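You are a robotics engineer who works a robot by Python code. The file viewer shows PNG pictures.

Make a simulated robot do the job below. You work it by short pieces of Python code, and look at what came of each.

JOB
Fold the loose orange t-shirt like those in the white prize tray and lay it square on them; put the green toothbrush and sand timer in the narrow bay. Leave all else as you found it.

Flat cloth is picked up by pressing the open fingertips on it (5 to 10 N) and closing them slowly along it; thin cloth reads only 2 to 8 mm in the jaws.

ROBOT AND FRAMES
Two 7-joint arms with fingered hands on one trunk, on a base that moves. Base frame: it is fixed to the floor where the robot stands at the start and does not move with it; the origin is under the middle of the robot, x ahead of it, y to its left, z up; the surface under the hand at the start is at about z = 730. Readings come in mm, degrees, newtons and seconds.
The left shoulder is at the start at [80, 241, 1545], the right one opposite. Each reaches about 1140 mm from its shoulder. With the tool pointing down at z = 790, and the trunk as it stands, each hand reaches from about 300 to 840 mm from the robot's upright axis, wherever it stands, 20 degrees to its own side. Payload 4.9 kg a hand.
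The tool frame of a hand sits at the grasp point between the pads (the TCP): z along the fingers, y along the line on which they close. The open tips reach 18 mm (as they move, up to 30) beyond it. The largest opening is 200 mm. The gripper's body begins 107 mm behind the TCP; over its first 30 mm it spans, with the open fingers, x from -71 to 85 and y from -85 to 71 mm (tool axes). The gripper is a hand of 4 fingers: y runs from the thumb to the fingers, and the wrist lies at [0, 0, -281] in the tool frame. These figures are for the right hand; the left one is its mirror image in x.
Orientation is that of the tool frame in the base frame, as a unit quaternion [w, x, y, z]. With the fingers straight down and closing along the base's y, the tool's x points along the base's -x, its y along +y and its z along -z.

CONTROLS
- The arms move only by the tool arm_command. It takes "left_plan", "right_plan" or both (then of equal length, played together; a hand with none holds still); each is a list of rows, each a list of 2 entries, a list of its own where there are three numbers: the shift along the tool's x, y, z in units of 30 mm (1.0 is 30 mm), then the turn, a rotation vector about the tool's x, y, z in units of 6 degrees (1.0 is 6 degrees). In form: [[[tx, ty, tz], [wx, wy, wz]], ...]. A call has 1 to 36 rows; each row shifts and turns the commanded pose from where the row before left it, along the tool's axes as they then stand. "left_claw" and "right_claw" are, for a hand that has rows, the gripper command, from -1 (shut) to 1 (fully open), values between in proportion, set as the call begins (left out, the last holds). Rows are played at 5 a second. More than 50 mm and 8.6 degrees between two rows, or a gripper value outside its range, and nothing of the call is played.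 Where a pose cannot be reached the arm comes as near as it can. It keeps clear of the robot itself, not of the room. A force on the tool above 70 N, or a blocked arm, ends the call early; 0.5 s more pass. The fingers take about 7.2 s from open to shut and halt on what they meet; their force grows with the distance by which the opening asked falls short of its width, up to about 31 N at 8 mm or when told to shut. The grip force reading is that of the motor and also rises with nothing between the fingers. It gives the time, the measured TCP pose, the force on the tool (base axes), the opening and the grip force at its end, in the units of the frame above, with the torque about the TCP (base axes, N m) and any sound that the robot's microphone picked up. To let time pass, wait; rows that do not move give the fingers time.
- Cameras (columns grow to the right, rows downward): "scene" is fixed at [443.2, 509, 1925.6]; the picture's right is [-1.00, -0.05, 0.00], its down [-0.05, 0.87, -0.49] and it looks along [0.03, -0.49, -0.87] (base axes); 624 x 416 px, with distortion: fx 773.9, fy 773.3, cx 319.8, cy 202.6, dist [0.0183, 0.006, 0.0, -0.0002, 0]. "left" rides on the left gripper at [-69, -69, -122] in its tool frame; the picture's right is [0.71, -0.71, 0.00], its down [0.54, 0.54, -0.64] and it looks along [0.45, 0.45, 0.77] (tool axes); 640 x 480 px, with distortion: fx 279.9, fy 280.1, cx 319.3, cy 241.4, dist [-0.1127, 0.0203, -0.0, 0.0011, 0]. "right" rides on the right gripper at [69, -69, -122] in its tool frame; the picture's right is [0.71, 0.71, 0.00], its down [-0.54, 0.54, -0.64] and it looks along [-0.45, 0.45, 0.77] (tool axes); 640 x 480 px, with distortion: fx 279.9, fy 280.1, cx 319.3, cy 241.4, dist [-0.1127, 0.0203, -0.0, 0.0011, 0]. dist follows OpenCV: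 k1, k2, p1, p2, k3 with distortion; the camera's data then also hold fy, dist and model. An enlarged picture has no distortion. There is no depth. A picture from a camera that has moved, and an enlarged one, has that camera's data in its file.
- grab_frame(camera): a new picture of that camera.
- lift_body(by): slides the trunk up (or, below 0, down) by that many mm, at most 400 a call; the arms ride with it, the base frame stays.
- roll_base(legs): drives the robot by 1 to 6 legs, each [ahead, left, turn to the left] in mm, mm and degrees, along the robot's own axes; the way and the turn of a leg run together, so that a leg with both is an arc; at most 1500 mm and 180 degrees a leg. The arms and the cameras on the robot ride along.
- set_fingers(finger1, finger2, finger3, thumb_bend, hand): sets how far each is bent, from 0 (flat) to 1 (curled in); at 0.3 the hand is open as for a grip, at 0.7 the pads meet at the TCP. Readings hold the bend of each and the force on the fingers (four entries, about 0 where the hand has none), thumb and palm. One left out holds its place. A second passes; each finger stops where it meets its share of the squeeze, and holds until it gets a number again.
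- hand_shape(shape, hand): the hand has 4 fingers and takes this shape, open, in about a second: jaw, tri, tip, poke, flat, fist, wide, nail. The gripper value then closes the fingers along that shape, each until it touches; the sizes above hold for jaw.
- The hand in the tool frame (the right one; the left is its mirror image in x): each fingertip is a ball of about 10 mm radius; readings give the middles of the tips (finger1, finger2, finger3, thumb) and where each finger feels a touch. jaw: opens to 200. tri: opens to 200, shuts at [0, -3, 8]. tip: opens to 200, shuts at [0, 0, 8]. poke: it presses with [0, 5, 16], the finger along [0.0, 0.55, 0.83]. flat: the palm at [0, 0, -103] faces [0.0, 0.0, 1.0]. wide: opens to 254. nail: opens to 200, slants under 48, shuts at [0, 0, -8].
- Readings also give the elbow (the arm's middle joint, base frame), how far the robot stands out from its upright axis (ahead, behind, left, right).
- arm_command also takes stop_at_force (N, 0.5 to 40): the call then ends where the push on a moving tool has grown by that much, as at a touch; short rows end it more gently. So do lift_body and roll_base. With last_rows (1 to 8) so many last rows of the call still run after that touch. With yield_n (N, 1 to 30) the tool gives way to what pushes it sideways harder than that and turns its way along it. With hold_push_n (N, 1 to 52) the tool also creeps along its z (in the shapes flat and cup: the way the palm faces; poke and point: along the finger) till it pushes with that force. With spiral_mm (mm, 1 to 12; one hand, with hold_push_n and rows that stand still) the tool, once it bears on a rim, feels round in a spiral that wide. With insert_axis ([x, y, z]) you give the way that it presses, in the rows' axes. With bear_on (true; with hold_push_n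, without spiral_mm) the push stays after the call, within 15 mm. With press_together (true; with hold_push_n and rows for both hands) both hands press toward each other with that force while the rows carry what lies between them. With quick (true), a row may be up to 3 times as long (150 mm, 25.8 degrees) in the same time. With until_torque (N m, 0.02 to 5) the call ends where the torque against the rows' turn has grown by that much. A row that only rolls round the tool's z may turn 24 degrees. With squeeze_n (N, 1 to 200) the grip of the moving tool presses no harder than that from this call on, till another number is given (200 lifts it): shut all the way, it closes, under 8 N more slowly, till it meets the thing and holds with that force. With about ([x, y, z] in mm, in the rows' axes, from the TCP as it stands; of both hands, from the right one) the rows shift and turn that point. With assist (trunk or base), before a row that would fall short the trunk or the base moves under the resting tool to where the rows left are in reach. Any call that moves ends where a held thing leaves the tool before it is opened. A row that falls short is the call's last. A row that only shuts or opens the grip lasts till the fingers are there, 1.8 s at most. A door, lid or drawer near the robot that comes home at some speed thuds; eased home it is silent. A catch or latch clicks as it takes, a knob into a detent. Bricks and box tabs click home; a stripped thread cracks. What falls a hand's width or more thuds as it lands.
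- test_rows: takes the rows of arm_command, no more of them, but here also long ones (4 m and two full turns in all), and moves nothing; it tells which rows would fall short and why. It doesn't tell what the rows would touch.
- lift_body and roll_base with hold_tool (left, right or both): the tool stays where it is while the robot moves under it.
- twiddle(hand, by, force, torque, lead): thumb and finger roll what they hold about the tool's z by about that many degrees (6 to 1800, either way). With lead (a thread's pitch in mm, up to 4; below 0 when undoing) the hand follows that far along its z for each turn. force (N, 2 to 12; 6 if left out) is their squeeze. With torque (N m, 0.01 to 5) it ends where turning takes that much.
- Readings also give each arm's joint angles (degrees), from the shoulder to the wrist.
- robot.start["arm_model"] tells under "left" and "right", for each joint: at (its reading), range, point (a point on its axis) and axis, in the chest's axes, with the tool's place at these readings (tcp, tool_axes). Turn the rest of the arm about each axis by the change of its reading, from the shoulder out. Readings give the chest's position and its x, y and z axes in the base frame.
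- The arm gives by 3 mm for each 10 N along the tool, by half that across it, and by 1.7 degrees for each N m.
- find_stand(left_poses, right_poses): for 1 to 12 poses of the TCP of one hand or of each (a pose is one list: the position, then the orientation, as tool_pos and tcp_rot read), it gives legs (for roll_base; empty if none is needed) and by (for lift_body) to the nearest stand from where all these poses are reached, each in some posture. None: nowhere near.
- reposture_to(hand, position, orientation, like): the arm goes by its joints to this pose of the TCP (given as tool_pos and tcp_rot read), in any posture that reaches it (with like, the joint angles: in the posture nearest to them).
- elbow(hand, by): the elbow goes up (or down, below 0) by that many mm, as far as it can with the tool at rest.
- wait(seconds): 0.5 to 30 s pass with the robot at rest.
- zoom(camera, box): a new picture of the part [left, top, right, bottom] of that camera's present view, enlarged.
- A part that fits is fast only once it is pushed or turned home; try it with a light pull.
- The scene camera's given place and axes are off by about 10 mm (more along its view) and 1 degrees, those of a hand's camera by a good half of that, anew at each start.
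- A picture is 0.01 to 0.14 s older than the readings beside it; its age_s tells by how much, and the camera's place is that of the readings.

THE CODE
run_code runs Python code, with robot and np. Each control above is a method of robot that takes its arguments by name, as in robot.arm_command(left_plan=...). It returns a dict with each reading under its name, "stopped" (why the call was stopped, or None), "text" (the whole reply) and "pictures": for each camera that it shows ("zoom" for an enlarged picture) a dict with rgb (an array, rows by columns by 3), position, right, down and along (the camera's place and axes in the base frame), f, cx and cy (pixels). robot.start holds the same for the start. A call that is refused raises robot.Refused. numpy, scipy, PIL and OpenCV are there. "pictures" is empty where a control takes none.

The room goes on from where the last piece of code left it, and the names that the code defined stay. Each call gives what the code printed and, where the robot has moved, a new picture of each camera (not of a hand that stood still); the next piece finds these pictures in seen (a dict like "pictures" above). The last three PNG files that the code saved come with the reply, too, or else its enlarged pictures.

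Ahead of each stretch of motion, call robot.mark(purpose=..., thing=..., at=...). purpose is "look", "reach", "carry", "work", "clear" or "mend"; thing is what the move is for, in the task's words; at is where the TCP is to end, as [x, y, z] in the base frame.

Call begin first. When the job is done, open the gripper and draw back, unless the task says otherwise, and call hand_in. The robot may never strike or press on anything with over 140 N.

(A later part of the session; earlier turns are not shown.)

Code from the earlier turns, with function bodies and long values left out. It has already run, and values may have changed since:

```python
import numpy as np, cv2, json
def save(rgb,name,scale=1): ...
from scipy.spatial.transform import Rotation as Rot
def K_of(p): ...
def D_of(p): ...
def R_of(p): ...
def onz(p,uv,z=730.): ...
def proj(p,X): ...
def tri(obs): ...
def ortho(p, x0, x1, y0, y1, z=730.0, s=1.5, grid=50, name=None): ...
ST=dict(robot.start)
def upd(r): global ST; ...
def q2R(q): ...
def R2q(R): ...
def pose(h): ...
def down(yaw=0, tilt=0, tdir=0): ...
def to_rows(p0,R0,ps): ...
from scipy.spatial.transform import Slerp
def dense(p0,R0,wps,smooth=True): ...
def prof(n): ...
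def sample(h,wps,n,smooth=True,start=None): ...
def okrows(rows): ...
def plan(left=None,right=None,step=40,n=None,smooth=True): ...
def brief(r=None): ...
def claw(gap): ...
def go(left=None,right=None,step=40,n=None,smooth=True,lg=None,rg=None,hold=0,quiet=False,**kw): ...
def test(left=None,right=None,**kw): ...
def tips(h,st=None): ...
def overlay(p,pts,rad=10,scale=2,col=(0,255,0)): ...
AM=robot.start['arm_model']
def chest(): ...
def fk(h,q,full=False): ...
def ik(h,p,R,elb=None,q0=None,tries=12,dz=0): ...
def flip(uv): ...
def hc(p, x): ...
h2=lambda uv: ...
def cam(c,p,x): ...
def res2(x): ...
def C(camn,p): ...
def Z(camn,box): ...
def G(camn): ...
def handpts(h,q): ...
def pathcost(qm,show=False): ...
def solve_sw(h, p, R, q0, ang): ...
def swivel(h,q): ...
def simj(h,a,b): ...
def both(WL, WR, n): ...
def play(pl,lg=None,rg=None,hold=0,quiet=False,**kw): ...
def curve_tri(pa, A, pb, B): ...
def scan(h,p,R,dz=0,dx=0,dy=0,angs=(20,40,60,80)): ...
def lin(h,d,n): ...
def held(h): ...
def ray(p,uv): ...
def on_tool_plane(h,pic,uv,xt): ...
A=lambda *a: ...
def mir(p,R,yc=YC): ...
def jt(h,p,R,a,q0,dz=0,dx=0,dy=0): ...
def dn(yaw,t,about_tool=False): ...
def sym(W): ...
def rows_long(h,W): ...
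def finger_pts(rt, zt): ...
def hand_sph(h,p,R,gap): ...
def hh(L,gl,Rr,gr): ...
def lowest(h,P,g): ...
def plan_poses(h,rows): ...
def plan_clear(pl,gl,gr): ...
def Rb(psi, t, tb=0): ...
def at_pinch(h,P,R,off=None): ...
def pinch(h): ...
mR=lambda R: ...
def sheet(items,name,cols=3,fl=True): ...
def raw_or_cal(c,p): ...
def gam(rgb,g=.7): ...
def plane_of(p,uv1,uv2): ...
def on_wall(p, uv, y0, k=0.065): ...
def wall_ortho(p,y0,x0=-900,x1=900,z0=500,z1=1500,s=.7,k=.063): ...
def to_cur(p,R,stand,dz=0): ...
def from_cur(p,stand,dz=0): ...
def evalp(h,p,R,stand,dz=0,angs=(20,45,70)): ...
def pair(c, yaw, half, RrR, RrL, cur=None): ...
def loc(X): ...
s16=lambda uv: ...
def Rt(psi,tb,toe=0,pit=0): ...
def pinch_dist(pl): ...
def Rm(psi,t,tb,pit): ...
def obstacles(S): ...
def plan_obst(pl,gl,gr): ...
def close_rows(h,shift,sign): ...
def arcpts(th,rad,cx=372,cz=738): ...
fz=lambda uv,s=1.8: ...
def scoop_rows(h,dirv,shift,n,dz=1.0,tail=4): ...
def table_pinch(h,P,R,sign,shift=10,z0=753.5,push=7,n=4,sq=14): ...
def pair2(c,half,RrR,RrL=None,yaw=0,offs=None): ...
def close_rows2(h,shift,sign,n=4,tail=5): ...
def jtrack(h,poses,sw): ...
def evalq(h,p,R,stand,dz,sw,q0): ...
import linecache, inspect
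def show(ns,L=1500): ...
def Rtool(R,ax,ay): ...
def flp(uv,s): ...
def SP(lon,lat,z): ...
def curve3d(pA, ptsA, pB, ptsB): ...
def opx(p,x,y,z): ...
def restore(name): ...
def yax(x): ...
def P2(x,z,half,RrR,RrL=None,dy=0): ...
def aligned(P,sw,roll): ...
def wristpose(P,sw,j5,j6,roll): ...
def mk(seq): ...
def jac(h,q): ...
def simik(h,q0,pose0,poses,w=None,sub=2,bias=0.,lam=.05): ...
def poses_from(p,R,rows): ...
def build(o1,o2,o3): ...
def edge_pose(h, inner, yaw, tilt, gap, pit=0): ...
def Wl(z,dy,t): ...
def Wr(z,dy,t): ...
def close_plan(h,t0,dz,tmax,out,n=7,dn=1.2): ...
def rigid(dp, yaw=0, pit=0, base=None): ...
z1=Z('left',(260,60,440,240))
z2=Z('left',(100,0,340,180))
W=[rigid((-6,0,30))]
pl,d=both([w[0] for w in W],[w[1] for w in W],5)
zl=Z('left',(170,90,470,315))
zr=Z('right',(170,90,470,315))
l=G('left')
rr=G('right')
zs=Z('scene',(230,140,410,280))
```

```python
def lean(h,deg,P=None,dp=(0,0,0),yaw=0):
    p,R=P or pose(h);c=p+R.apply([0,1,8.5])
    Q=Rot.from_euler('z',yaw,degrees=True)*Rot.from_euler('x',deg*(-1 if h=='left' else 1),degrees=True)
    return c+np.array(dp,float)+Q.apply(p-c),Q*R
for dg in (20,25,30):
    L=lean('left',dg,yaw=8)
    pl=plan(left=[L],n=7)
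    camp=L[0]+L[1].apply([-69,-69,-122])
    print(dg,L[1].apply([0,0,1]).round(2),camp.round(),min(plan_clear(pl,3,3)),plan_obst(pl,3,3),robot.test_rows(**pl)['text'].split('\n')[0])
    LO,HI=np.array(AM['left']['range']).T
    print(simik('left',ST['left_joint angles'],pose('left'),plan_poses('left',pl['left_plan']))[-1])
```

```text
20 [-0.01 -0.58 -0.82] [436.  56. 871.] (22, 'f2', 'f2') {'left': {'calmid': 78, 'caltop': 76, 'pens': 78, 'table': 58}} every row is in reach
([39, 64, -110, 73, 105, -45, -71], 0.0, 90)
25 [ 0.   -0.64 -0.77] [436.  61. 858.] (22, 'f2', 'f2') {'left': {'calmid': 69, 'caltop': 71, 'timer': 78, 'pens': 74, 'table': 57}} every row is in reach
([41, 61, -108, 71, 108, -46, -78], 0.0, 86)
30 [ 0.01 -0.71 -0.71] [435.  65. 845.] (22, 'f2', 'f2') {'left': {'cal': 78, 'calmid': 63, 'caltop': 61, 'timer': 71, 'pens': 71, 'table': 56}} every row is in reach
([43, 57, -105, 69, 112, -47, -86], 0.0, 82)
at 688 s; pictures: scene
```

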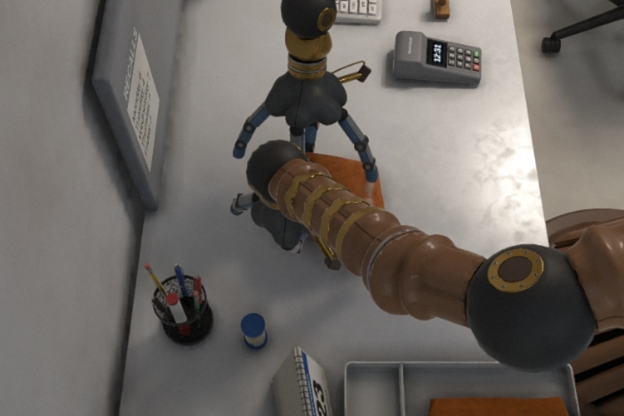

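```python
L=lean('left',22)
pl=plan(left=[L],n=6)
o=simik('left',ST['left_joint angles'],pose('left'),plan_poses('left',pl['left_plan']))[-1];print(o,fk('left',np.array(o[0],float),True)[2][3].round())
robot.mark(purpose='look',thing='underside of the held orange t-shirt',at=L[0].round().tolist())
play(pl);print(held('left'),held('right'),pinch('left').round(),pinch('right').round())
zl1=zl
zl=Z('left',(170,60,500,308));save(gam(np.rot90(zl['rgb'],2),0.7),'zl.png',1.6)
zs=Z('scene',(230,140,410,280));save(gam(zs['rgb'],0.6),'zs.png',1.6)
```

```text
([37, 62, -107, 67, 110, -52, -84], 0.0, 88) [ 210.  296. 1224.]
left p [502.  -72.8 812.2] z [-0.09 -0.6  -0.79] y [-0.16 -0.78  0.61] F [-0.9, 1.0, 1.8] gap 0.0 grip 16.0 J [37.0, 61.8, -106.2, 66.7, 109.4, -52.6, -84.4] elb [208.0, 295.0, 1224.0]
right p [ 510.6 -192.3  813.8] z [ 0.01  0.34 -0.94] y [0.18 0.93 0.33] F [-0.2, -1.3, -0.2] gap 0.0 grip 15.7 J [27.1, 74.2, -119.2, 75.3, 95.3, -42.5, -34.1] elb [269.0, -550.0, 1304.0]
t 690.0 stopped None chest [-198.3, -147.7, 1445.3]
  > left joints allow a turn about the tool's z of: [90.0, -280.0]
(21.1, [0.0, 12.0, 8.0], [0.0, -9.0, 8.0], 16.0) (22.2, [2.0, 13.0, 9.0], [1.0, -9.0, 8.0], 15.7) [501. -79. 806.] [ 510. -188.  806.]
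at 691 s; pictures: scene, left, zl.png, zs.png
```

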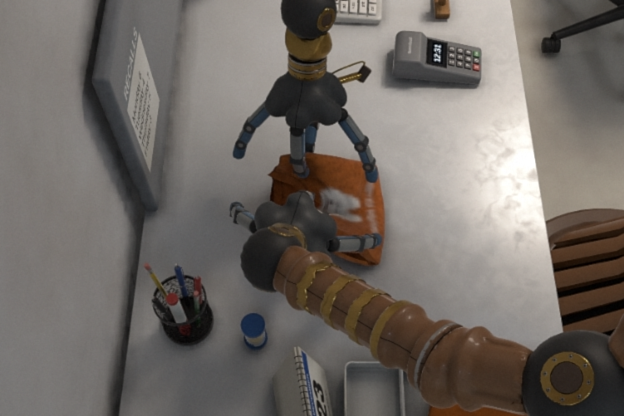

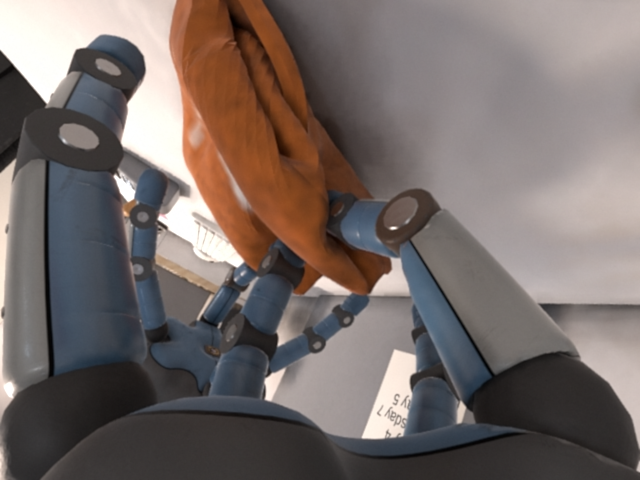

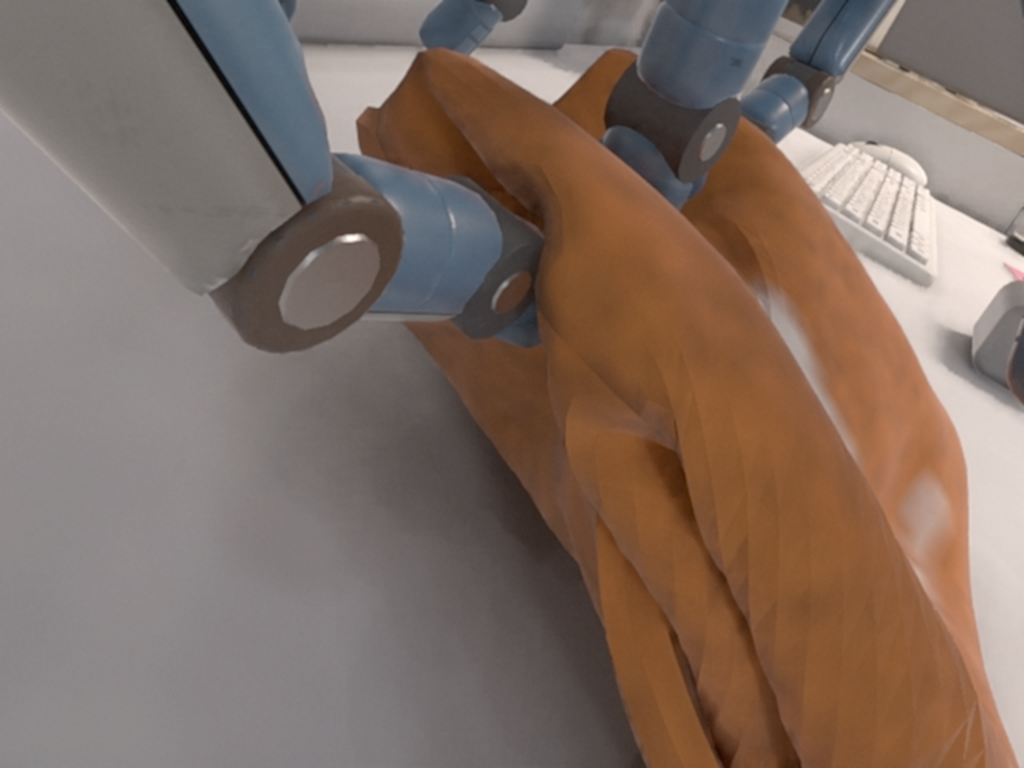

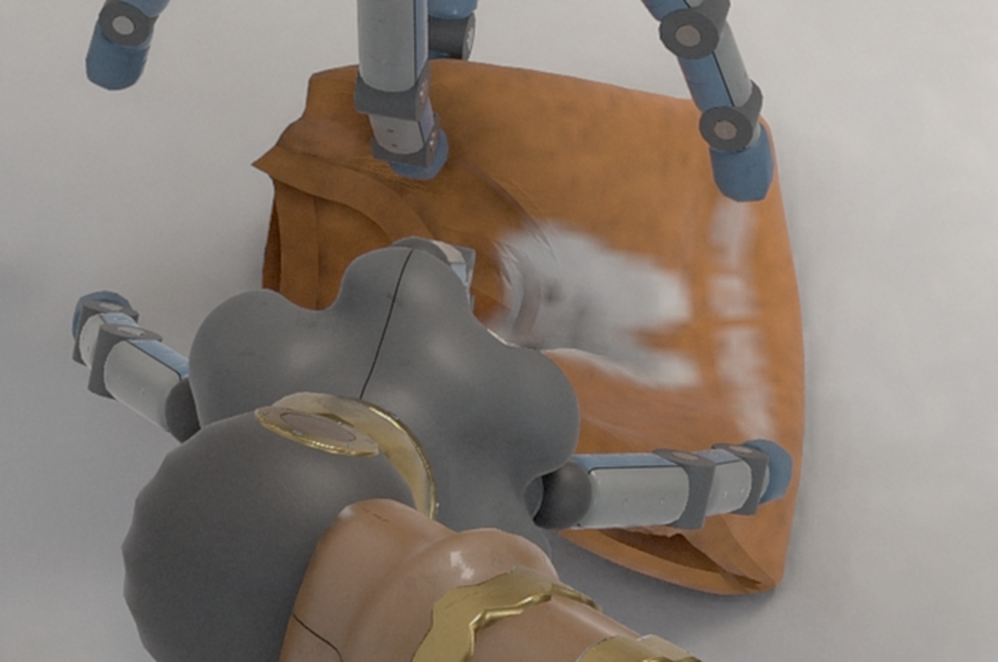

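```python
for z in (735,750,765,780):
    print(z,'L',onz(zl,[flp(u,1.6) for u in((405,325),(480,430),(560,540),(590,590),(610,660),(640,768))],z).round().tolist())
z1=Z('left',(270,90,410,220));save(gam(np.rot90(z1['rgb'],2),0.6),'zl.png',1.8)
z2=Z('left',(200,0,380,135));save(gam(np.rot90(z2['rgb'],2),0.6),'zl2.png',1.6)
```

```text
735 L [[556.0, -131.0, 735.0], [514.0, -113.0, 735.0], [480.0, -98.0, 735.0], [467.0, -91.0, 735.0], [456.0, -78.0, 735.0], [442.0, -62.0, 735.0]]
750 L [[546.0, -110.0, 750.0], [508.0, -93.0, 750.0], [478.0, -80.0, 750.0], [467.0, -73.0, 750.0], [457.0, -62.0, 750.0], [445.0, -48.0, 750.0]]
765 L [[535.0, -88.0, 765.0], [503.0, -73.0, 765.0], [476.0, -62.0, 765.0], [466.0, -56.0, 765.0], [458.0, -46.0, 765.0], [447.0, -34.0, 765.0]]
780 L [[525.0, -66.0, 780.0], [497.0, -54.0, 780.0], [474.0, -44.0, 780.0], [466.0, -39.0, 780.0], [459.0, -31.0, 780.0], [449.0, -20.0, 780.0]]
at 692 s; pictures: zl.png, zl2.png
```

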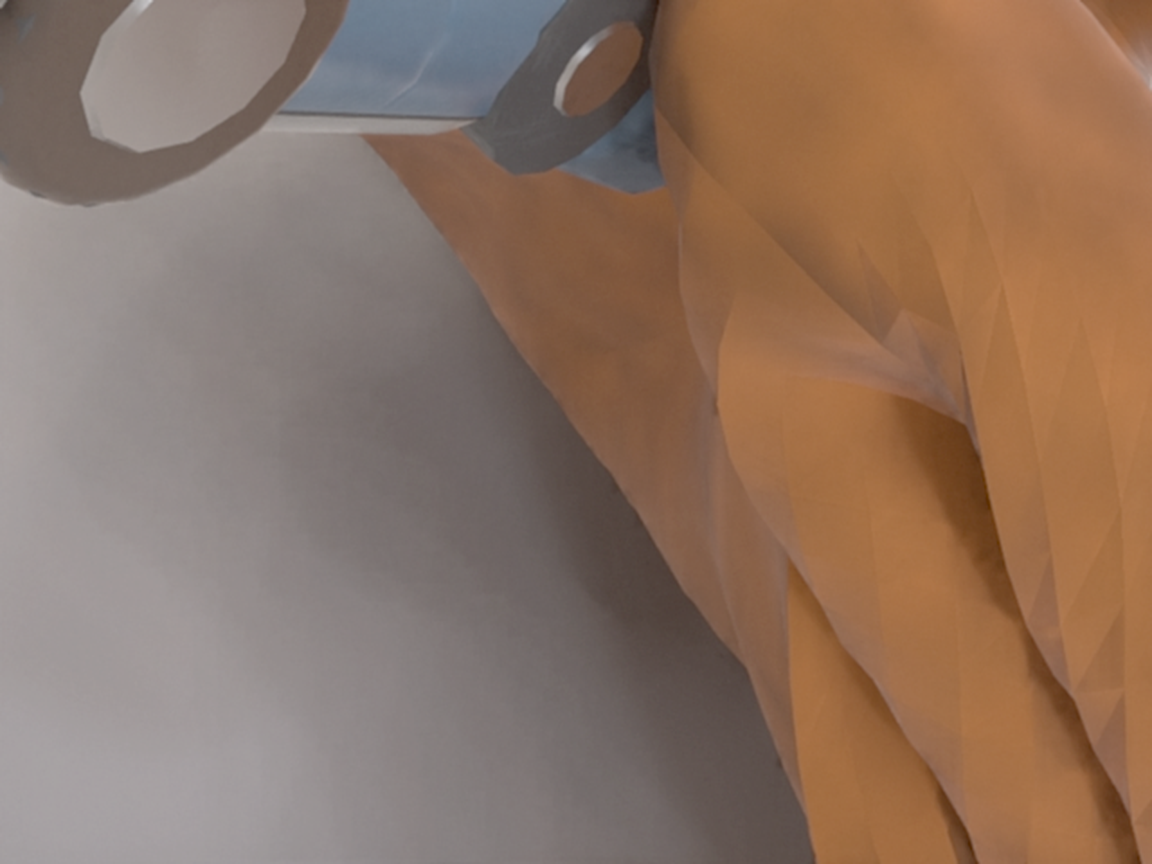

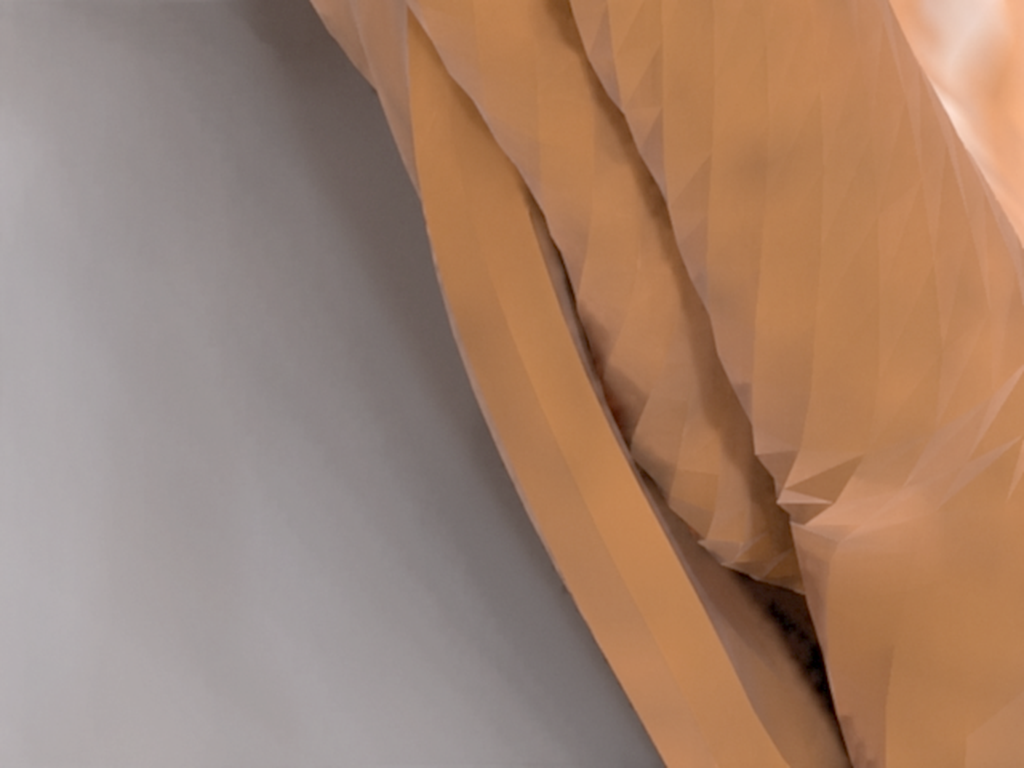

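```python
robot.mark(purpose='carry',thing='folded orange t-shirt',at=[252,268,795])
zl2=zl
W=[rigid((-12,0,28))]
pl,d=both([w[0] for w in W],[w[1] for w in W],5)
play(pl,quiet=True);print(held('left'),held('right'),pinch('left').round(),pinch('right').round())
zl=Z('left',(170,60,500,308));save(gam(np.rot90(zl['rgb'],2),0.7),'zl.png',1.6)
zr=Z('right',(170,90,470,315));save(gam(np.rot90(zr['rgb'],2),0.7),'zr.png',1.6)
```

```text
(21.1, [0.0, 12.0, 8.0], [0.0, -9.0, 8.0], 16.0) (22.2, [2.0, 13.0, 9.0], [1.0, -9.0, 8.0], 15.9) [489. -79. 834.] [ 498. -187.  834.]
at 694 s; pictures: scene, right, left, zl.png, zr.png
```

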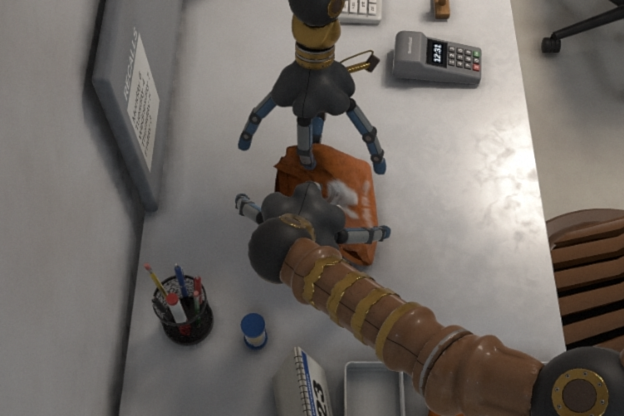

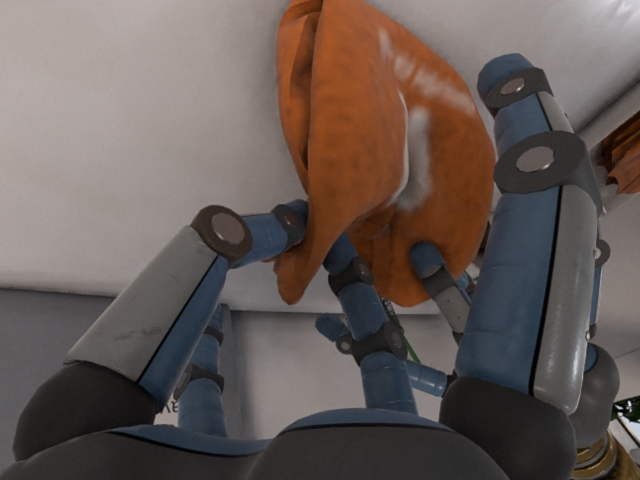

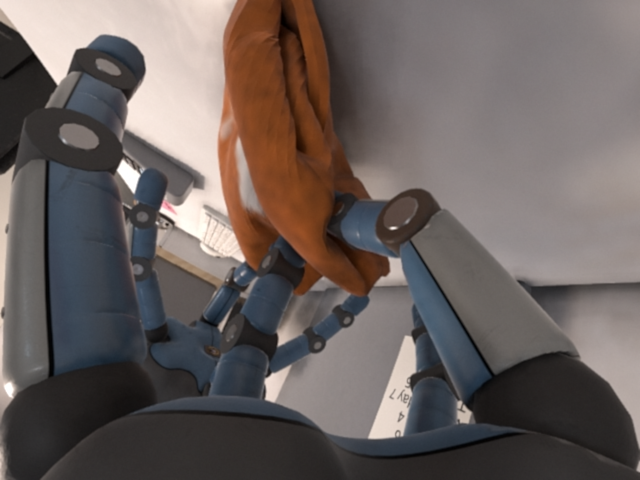

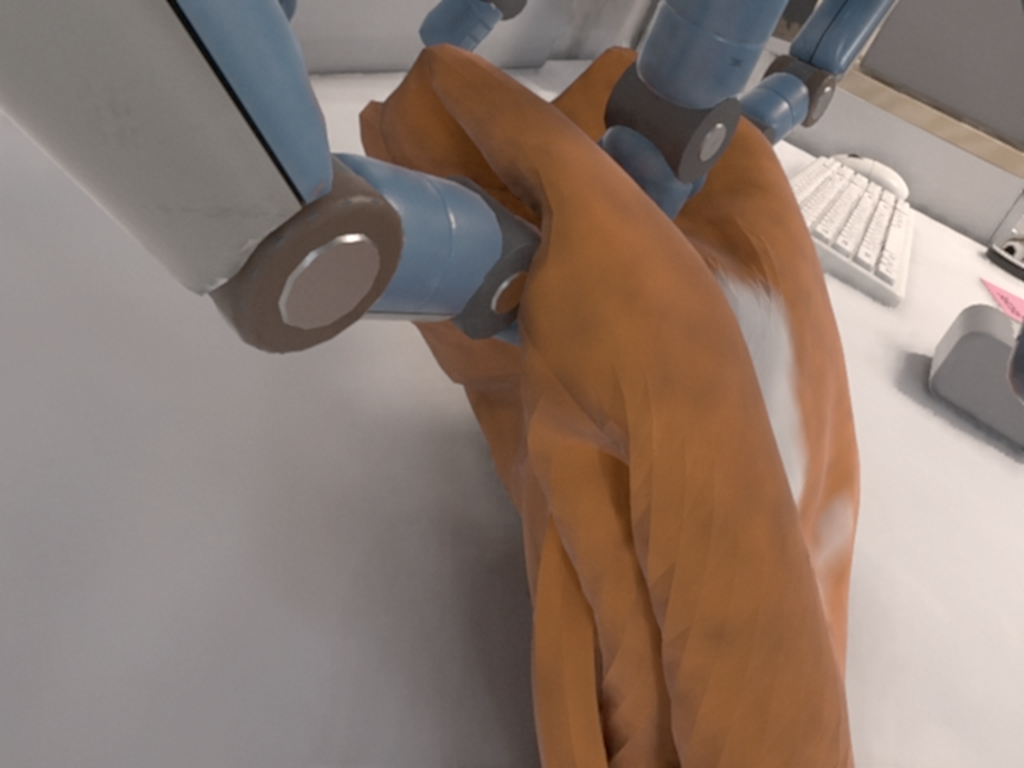

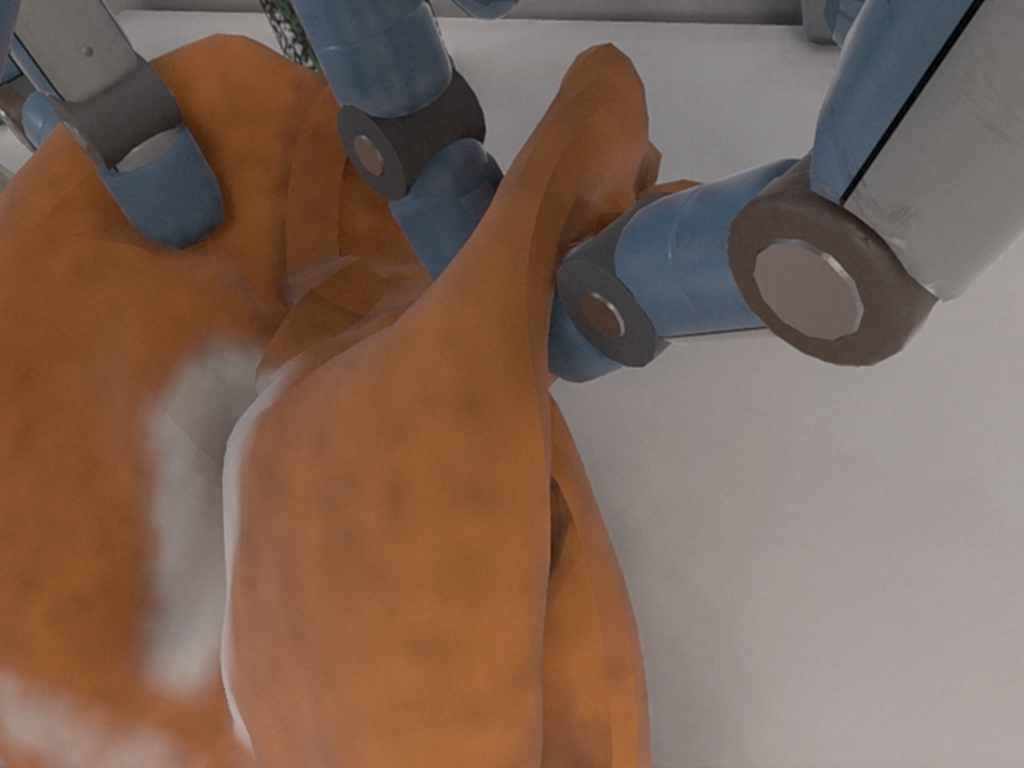

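```python
print(ST['stands out'],ST['robot x, y, heading'],ST['trunk travel left (down, up)'])
OP=(0,1,8.5)
def grip_pair(c,tl,tr,yaw=0,pit=0,half=54.3):
    # both hands as they hold now (hand yaw -10, pinch line 4.8 deg), with given leans
    out=[];Q=Rot.from_euler('z',yaw,degrees=True)*Rot.from_euler('y',pit,degrees=True)
    for h,s,t in(('left',1,tl),('right',-1,tr)):
        R=Rb(180,0,t) if h=='right' else mR(Rb(180,0,t))
        R=Q*Rot.from_euler('z',-10,degrees=True)*Rot.from_euler('y',2.5,degrees=True)*R
        P=np.array(c,float)+Q.apply(Rot.from_euler('z',4.8,degrees=True).apply([0,s*half,0]))
        out.append(at_pinch(h,P,R,off=OP))
    return out
c0=(pinch('left')+pinch('right'))/2
g=grip_pair(c0,37.5,19.8)
for h,P in zip(('left','right'),g):
    p,R=pose(h);print(h,(P[0]-p).round(1),np.degrees((P[1]*R.inv()).as_rotvec()).round(1))
```

```text
[830.0, 300.0, 540.0, 510.0] [-207.4, -147.5, 0.3] [-463.0, 377.0]
left [ 0.4 -0.3  0.5] [0.4 4.  0.2]
right [-1.1  1.   0.1] [ 0.2 -0.2  0. ]
at 694 s; pictures: none, as the robot has not moved
```

```python
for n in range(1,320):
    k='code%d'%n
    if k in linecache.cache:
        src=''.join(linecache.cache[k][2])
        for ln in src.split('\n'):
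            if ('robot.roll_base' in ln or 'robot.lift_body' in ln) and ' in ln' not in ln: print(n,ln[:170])
print(robot.start['stands out'],robot.start['robot x, y, heading'])
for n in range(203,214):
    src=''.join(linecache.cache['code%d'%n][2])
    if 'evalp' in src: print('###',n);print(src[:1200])
```

```text
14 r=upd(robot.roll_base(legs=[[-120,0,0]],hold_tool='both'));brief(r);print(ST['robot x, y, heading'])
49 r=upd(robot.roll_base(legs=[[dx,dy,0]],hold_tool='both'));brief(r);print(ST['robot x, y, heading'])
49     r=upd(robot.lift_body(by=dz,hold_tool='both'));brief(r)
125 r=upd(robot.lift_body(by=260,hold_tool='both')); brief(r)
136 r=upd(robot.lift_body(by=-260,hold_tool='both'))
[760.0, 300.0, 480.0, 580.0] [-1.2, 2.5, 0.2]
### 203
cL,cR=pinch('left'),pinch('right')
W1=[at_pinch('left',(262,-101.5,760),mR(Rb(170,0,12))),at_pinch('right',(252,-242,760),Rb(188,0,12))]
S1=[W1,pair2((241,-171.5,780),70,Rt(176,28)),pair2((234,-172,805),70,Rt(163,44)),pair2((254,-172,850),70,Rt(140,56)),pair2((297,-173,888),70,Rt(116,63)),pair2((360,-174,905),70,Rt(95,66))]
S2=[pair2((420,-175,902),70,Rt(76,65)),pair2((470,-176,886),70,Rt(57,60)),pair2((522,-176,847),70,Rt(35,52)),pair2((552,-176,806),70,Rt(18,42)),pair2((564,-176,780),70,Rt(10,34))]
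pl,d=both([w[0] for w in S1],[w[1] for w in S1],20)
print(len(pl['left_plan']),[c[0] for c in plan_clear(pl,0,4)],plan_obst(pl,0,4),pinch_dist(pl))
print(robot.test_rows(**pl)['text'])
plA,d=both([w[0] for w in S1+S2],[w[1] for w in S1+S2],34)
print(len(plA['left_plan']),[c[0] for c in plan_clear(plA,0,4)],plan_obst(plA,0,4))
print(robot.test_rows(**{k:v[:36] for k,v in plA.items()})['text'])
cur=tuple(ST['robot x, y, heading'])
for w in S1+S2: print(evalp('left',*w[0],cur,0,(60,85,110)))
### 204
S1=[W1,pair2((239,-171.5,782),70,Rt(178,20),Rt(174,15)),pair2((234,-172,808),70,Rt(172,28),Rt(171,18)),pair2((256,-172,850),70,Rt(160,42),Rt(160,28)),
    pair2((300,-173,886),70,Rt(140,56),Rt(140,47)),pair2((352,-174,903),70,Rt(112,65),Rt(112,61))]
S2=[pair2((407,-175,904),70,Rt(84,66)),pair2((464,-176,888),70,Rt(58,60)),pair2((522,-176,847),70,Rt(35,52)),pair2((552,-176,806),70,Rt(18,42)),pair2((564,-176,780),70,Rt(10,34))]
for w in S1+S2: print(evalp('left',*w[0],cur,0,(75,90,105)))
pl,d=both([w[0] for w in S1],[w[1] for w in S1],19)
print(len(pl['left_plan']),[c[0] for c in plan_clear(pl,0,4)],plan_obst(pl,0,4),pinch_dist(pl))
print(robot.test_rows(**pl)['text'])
at 694 s; pictures: none, as the robot has not moved
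```

```python
def interp(P0,P1,step=25):
    n=int(max(np.linalg.norm(P1[0]-P0[0])/step,np.degrees((P0[1].inv()*P1[1]).magnitude())/4))+1
    S=Slerp([0,1],Rot.concatenate([P0[1],P1[1]]))
    return [(P0[0]+(P1[0]-P0[0])*f,S(f)) for f in np.arange(1,n+1)/n]
def run_seq(h,seq,q0=None,P0=None):
    # seq: list of (pose in room, stand, dz); returns joints and elbow per step
    global LO,HI
    LO,HI=np.array(AM[h]['range']).T
    q=np.array(ST[h+'_joint angles'] if q0 is None else q0,float);prev=P0 or pose(h);out=[]
    for P,stand,dz in seq:
        Pc=to_cur(*P,stand,dz);o=simik(h,q,prev,interp(prev,Pc),sub=1)
        Q=np.array([x[0] for x in o],float);E=np.array([from_cur(fk(h,x,True)[2][3],stand,dz) for x in Q])
        wall=min([(465+.063*e[0]-e[1]) for e in E if e[2]<1270]+[999])
        out.append(dict(q=Q[-1].astype(int).tolist(),m=int(np.minimum(Q-LO,HI-Q).min()),err=max(x[1] for x in o),el=E[-1].round().astype(int).tolist(),wall=round(wall),j6=int(np.abs(Q[:,5]).min())))
        q=Q[-1];prev=Pc
    return out
cur=tuple(ST['robot x, y, heading'])
P1=grip_pair((410,-133,945),16,20)
def ride(P,stand,dz): 
    return from_cur(P[0],stand,dz),Rot.from_euler('z',stand[2]-cur[2],degrees=True)*P[1]
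H=grip_pair((165,260,960),15,21,yaw=1);Tt=grip_pair((165,262,900),15,21,yaw=1);E_=grip_pair((252,268,792),15,21,yaw=1)
for dz in (0,100,180,260):
  for stand in ((-207,-147,27),(-207,-147,38),(-280,0,15),(-300,60,5)):
    print('dz',dz,stand)
    for i,h in enumerate(('left','right')):
        seq=[(P1[i],cur,0),(P1[i],cur,dz),(ride(P1[i],stand,0),stand,dz),(H[i],stand,dz),(Tt[i],stand,dz),(E_[i],stand,dz)]
        o=run_seq(h,seq)
        print('   ',h[0],'m',min(x['m'] for x in o),'err',max(x['err'] for x in o),'wall',min(x['wall'] for x in o[3:]),'j6',min(x['j6'] for x in o),o[3]['q'],o[3]['el'],o[-1]['q'],o[-1]['el'])
```

```text
dz 0 (-207, -147, 27)
    l m 22 err 0.0 wall 999 j6 49 [55, 93, -120, 113, 97, -58, -75] [-142, 544, 1447] [41, 76, -124, 84, 95, -54, -86] [-48, 489, 1314]
    r m 23 err 0.0 wall 999 j6 41 [17, 81, -114, 119, 52, -61, 59] [402, -213, 1358] [17, 71, -124, 96, 49, -44, 47] [379, -221, 1277]
dz 0 (-207, -147, 38)
    l m 26 err 0.0 wall 999 j6 49 [40, 90, -117, 106, 99, -62, -78] [-158, 524, 1425] [26, 73, -120, 75, 98, -59, -91] [-71, 456, 1294]
    r m 19 err 0.0 wall 999 j6 41 [29, 80, -116, 126, 48, -63, 64] [432, -183, 1349] [30, 71, -128, 104, 42, -45, 54] [412, -199, 1275]
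dz 0 (-280, 0, 15)
    l m 19 err 0.0 wall 999 j6 49 [52, 94, -122, 120, 91, -52, -52] [-52, 652, 1454] [41, 77, -127, 91, 90, -49, -66] [8, 591, 1319]
    r m 21 err 0.0 wall 999 j6 38 [25, 84, -117, 123, 56, -53, 42] [304, -254, 1379] [21, 74, -126, 97, 57, -38, 28] [286, -225, 1298]
dz 0 (-300, 60, 5)
    l m 17 err 0.0 wall 999 j6 44 [57, 95, -124, 125, 86, -48, -41] [5, 685, 1460] [48, 79, -130, 97, 87, -44, -55] [50, 633, 1333]
    r m 22 err 0.0 wall 999 j6 36 [22, 86, -117, 120, 62, -50, 31] [238, -270, 1395] [16, 75, -125, 93, 66, -36, 15] [227, -223, 1306]
dz 100 (-207, -147, 27)
    l m 16 err 0.0 wall 999 j6 47 [51, 87, -128, 106, 92, -51, -77] [-115, 534, 1495] [37, 69, -127, 72, 96, -50, -93] [-31, 457, 1361]
    r m 22 err 0.0 wall 999 j6 38 [18, 68, -116, 110, 44, -60, 52] [373, -226, 1360] [15, 60, -122, 82, 46, -40, 39] [336, -214, 1302]
dz 100 (-207, -147, 38)
    l m 20 err 0.0 wall 999 j6 47 [37, 83, -124, 98, 94, -56, -80] [-140, 511, 1467] [21, 65, -122, 61, 98, -55, -99] [-54, 414, 1335]
    r m 21 err 0.0 wall 999 j6 38 [32, 67, -119, 117, 38, -63, 57] [404, -210, 1352] [30, 60, -126, 90, 37, -42, 46] [373, -203, 1300]
dz 100 (-280, 0, 15)
    l m 14 err 0.0 wall 999 j6 43 [48, 87, -130, 113, 84, -46, -53] [-29, 636, 1494] [38, 70, -130, 80, 90, -44, -73] [13, 562, 1366]
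    r m 20 err 0.0 wall 999 j6 33 [26, 73, -121, 115, 48, -53, 37] [281, -259, 1394] [19, 65, -127, 85, 55, -33, 21] [257, -208, 1333]
dz 100 (-300, 60, 5)
    l m 11 err 0.0 wall 999 j6 38 [53, 88, -133, 118, 78, -42, -41] [26, 668, 1500] [44, 71, -134, 86, 88, -39, -63] [57, 598, 1372]
    r m 21 err 0.0 wall 999 j6 32 [22, 75, -121, 112, 54, -49, 27] [220, -266, 1408] [14, 65, -126, 80, 65, -32, 7] [197, -204, 1334]
dz 180 (-207, -147, 27)
    l m 12 err 0.0 wall 999 j6 44 [48, 80, -133, 97, 90, -47, -79] [-98, 518, 1519] [32, 59, -126, 55, 99, -48, -103] [-21, 405, 1373]
    r m 19 err 0.0 wall 999 j6 34 [20, 58, -118, 101, 37, -57, 47] [337, -245, 1371] [12, 51, -121, 67, 46, -34, 32] [289, -206, 1327]
dz 180 (-207, -147, 38)
    l m 19 err 0.0 wall 999 j6 44 [34, 77, -127, 90, 93, -52, -84] [-123, 492, 1499] [13, 56, -117, 41, 102, -53, -111] [-33, 350, 1359]
    r m 18 err 0.0 wall 999 j6 33 [34, 57, -122, 108, 32, -59, 52] [366, -228, 1363] [29, 51, -125, 77, 37, -36, 41] [329, -203, 1325]
dz 180 (-280, 0, 15)
    l m 10 err 0.0 wall 999 j6 40 [46, 80, -135, 104, 82, -42, -55] [-23, 620, 1518] [34, 60, -129, 64, 94, -42, -82] [9, 514, 1378]
    r m 18 err 0.0 wall 999 j6 27 [27, 63, -124, 105, 42, -50, 33] [248, -261, 1401] [15, 56, -127, 69, 58, -27, 13] [218, -180, 1354]
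dz 180 (-300, 60, 5)
    l m 7 err 0.0 wall 999 j6 35 [51, 81, -138, 109, 75, -39, -42] [31, 653, 1524] [41, 62, -134, 71, 92, -37, -71] [50, 559, 1389]
    r m 18 err 0.0 wall 999 j6 27 [22, 66, -124, 103, 49, -46, 23] [194, -259, 1422] [8, 56, -126, 65, 71, -27, -4] [161, -160, 1355]
dz 260 (-207, -147, 27)
    l m 12 err 0.3 wall 999 j6 41 [45, 72, -135, 86, 90, -44, -84] [-84, 492, 1538] [16, 46, -112, 21, 108, -50, -124] [12, 288, 1383]
    r m 17 err 0.1 wall 999 j6 24 [19, 50, -118, 91, 33, -51, 42] [297, -244, 1403] [2, 44, -116, 48, 55, -24, 20] [230, -167, 1371]
dz 260 (-207, -147, 38)
    l m 13 err 4.8 wall 999 j6 41 [32, 69, -129, 78, 92, -49, -89] [-118, 466, 1520] [0, 47, -108, 15, 108, -49, -126] [-14, 258, 1390]
    r m 16 err 0.0 wall 999 j6 27 [35, 49, -123, 97, 28, -54, 46] [326, -237, 1395] [22, 43, -121, 57, 41, -27, 32] [274, -174, 1363]
dz 260 (-280, 0, 15)
    l m 8 err 0.0 wall 999 j6 36 [43, 72, -138, 93, 82, -38, -59] [-16, 591, 1537] [26, 48, -122, 42, 101, -42, -98] [2, 435, 1389]
    r m 16 err 0.1 wall 999 j6 19 [26, 56, -125, 95, 40, -45, 27] [218, -248, 1435] [6, 48, -126, 49, 75, -19, -6] [168, -131, 1388]
dz 260 (-300, 60, 5)
    l m 5 err 0.0 wall 999 j6 32 [48, 73, -141, 98, 75, -35, -46] [36, 624, 1543] [35, 51, -128, 52, 98, -37, -86] [38, 494, 1403]
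    r m 17 err 0.1 wall 999 j6 23 [21, 58, -125, 92, 47, -41, 18] [164, -243, 1448] [0, 46, -117, 41, 89, -23, -30] [107, -111, 1381]
at 694 s; pictures: none, as the robot has not moved
```

```python
r=upd(robot.lift_body(by=112))
print(held('left'),held('right'),pinch('left').round(),pinch('right').round(),r['stopped'])
zl=Z('left',(170,60,500,308));save(gam(np.rot90(zl['rgb'],2),0.7),'zl.png',1.4)
l=G('left');rr=G('right')
zs=Z('scene',(230,90,440,250));save(gam(zs['rgb'],0.6),'zs.png',1.6)
```

```text
(21.1, [0.0, 12.0, 8.0], [0.0, -9.0, 8.0], 16.2) (22.2, [2.0, 13.0, 9.0], [1.0, -9.0, 8.0], 16.2) [489. -79. 946.] [ 498. -188.  946.] None
at 697 s; pictures: scene, right, left, zl.png, zs.png
```

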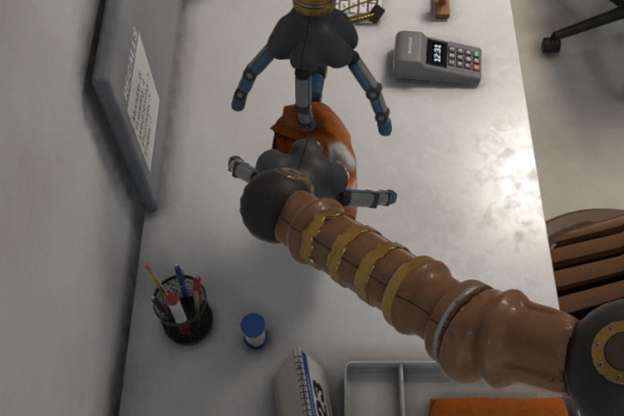

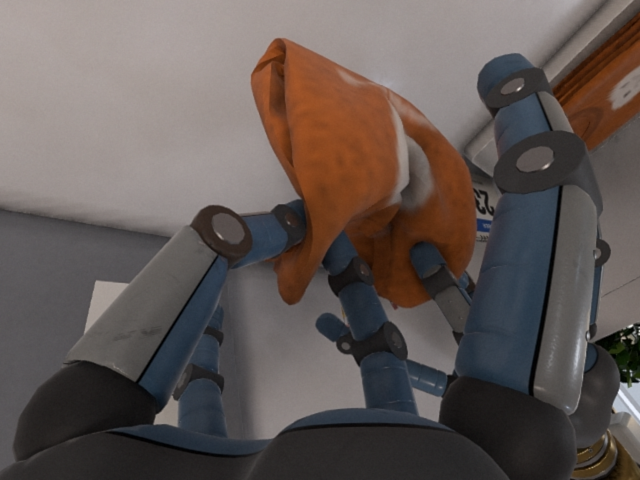

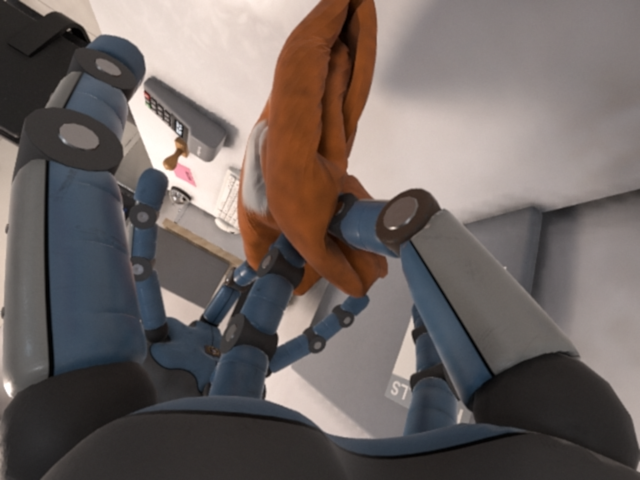

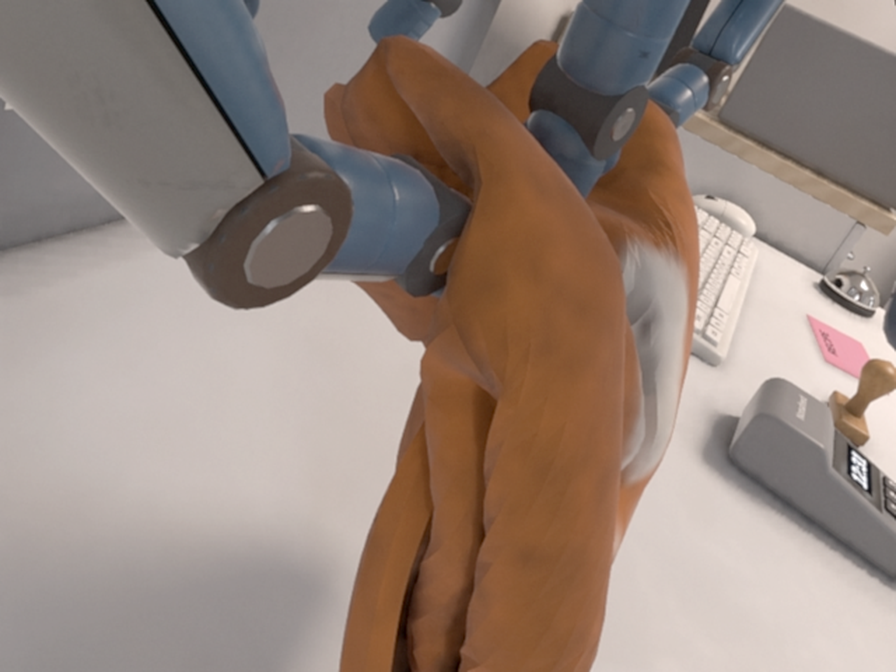

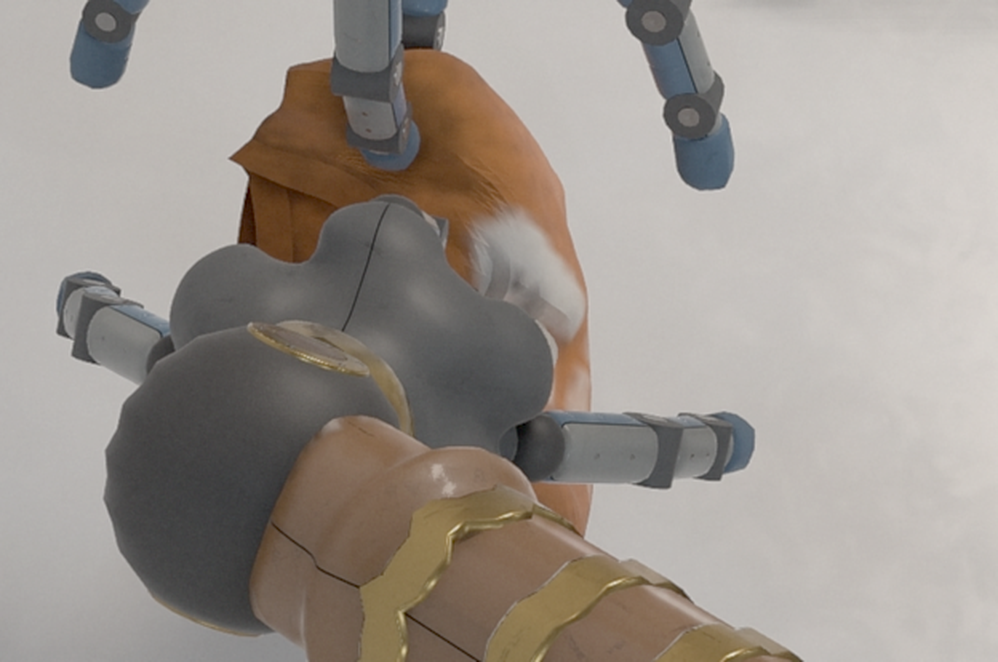

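```python
P1=grip_pair((400,-133,955),17,20)
pl,d=both([P1[0]],[P1[1]],10)
print(min(plan_clear(pl,3,3)),plan_obst(pl,3,3),pinch_dist(pl),robot.test_rows(**pl)['text'].split('\n')[0])
play(pl);print(held('left'),held('right'),pinch('left').round(),pinch('right').round())
l=G('left');rr=G('right')
save(gam(np.rot90(l['rgb'],2),0.7),'l.png',1.6)
save(gam(np.rot90(rr['rgb'],2),0.6),'r.png',1.6)
zs=Z('scene',(290,90,500,250));save(gam(zs['rgb'],0.6),'zs.png',1.6)
```

```text
(20, 'f2', 'f2') {'left': {}, 'right': {}} [109, 109, 109, 109, 108, 108, 108, 108, 108, 107] every row is in reach
left p [396.1 -75.7 962.4] z [-0.09 -0.27 -0.96] y [-0.15 -0.95  0.29] F [-0.3, -0.3, 0.0] gap 0.0 grip 15.9 J [34.6, 79.7, -122.8, 96.1, 88.3, -47.0, -39.4] elb [252.0, 312.0, 1455.0]
right p [ 404.5 -190.7  963. ] z [ 0.02  0.34 -0.94] y [0.18 0.92 0.34] F [0.0, 0.0, 0.6] gap 0.0 grip 15.9 J [33.2, 81.3, -125.8, 98.8, 80.9, -37.3, -11.3] elb [259.0, -601.0, 1466.0]
t 699.6 stopped None chest [-198.1, -148.0, 1557.4]
  > left joints allow a turn about the tool's z of: [130.0, -210.0]
  > right joints allow a turn about the tool's z of: [220.0, -160.0]
(20.5, [0.0, 11.0, 8.0], [0.0, -9.0, 8.0], 15.9) (22.2, [2.0, 13.0, 9.0], [1.0, -9.0, 8.0], 15.9) [395. -79. 955.] [ 404. -186.  956.]
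at 701 s; pictures: scene, right, left, l.png, r.png, zs.png
```

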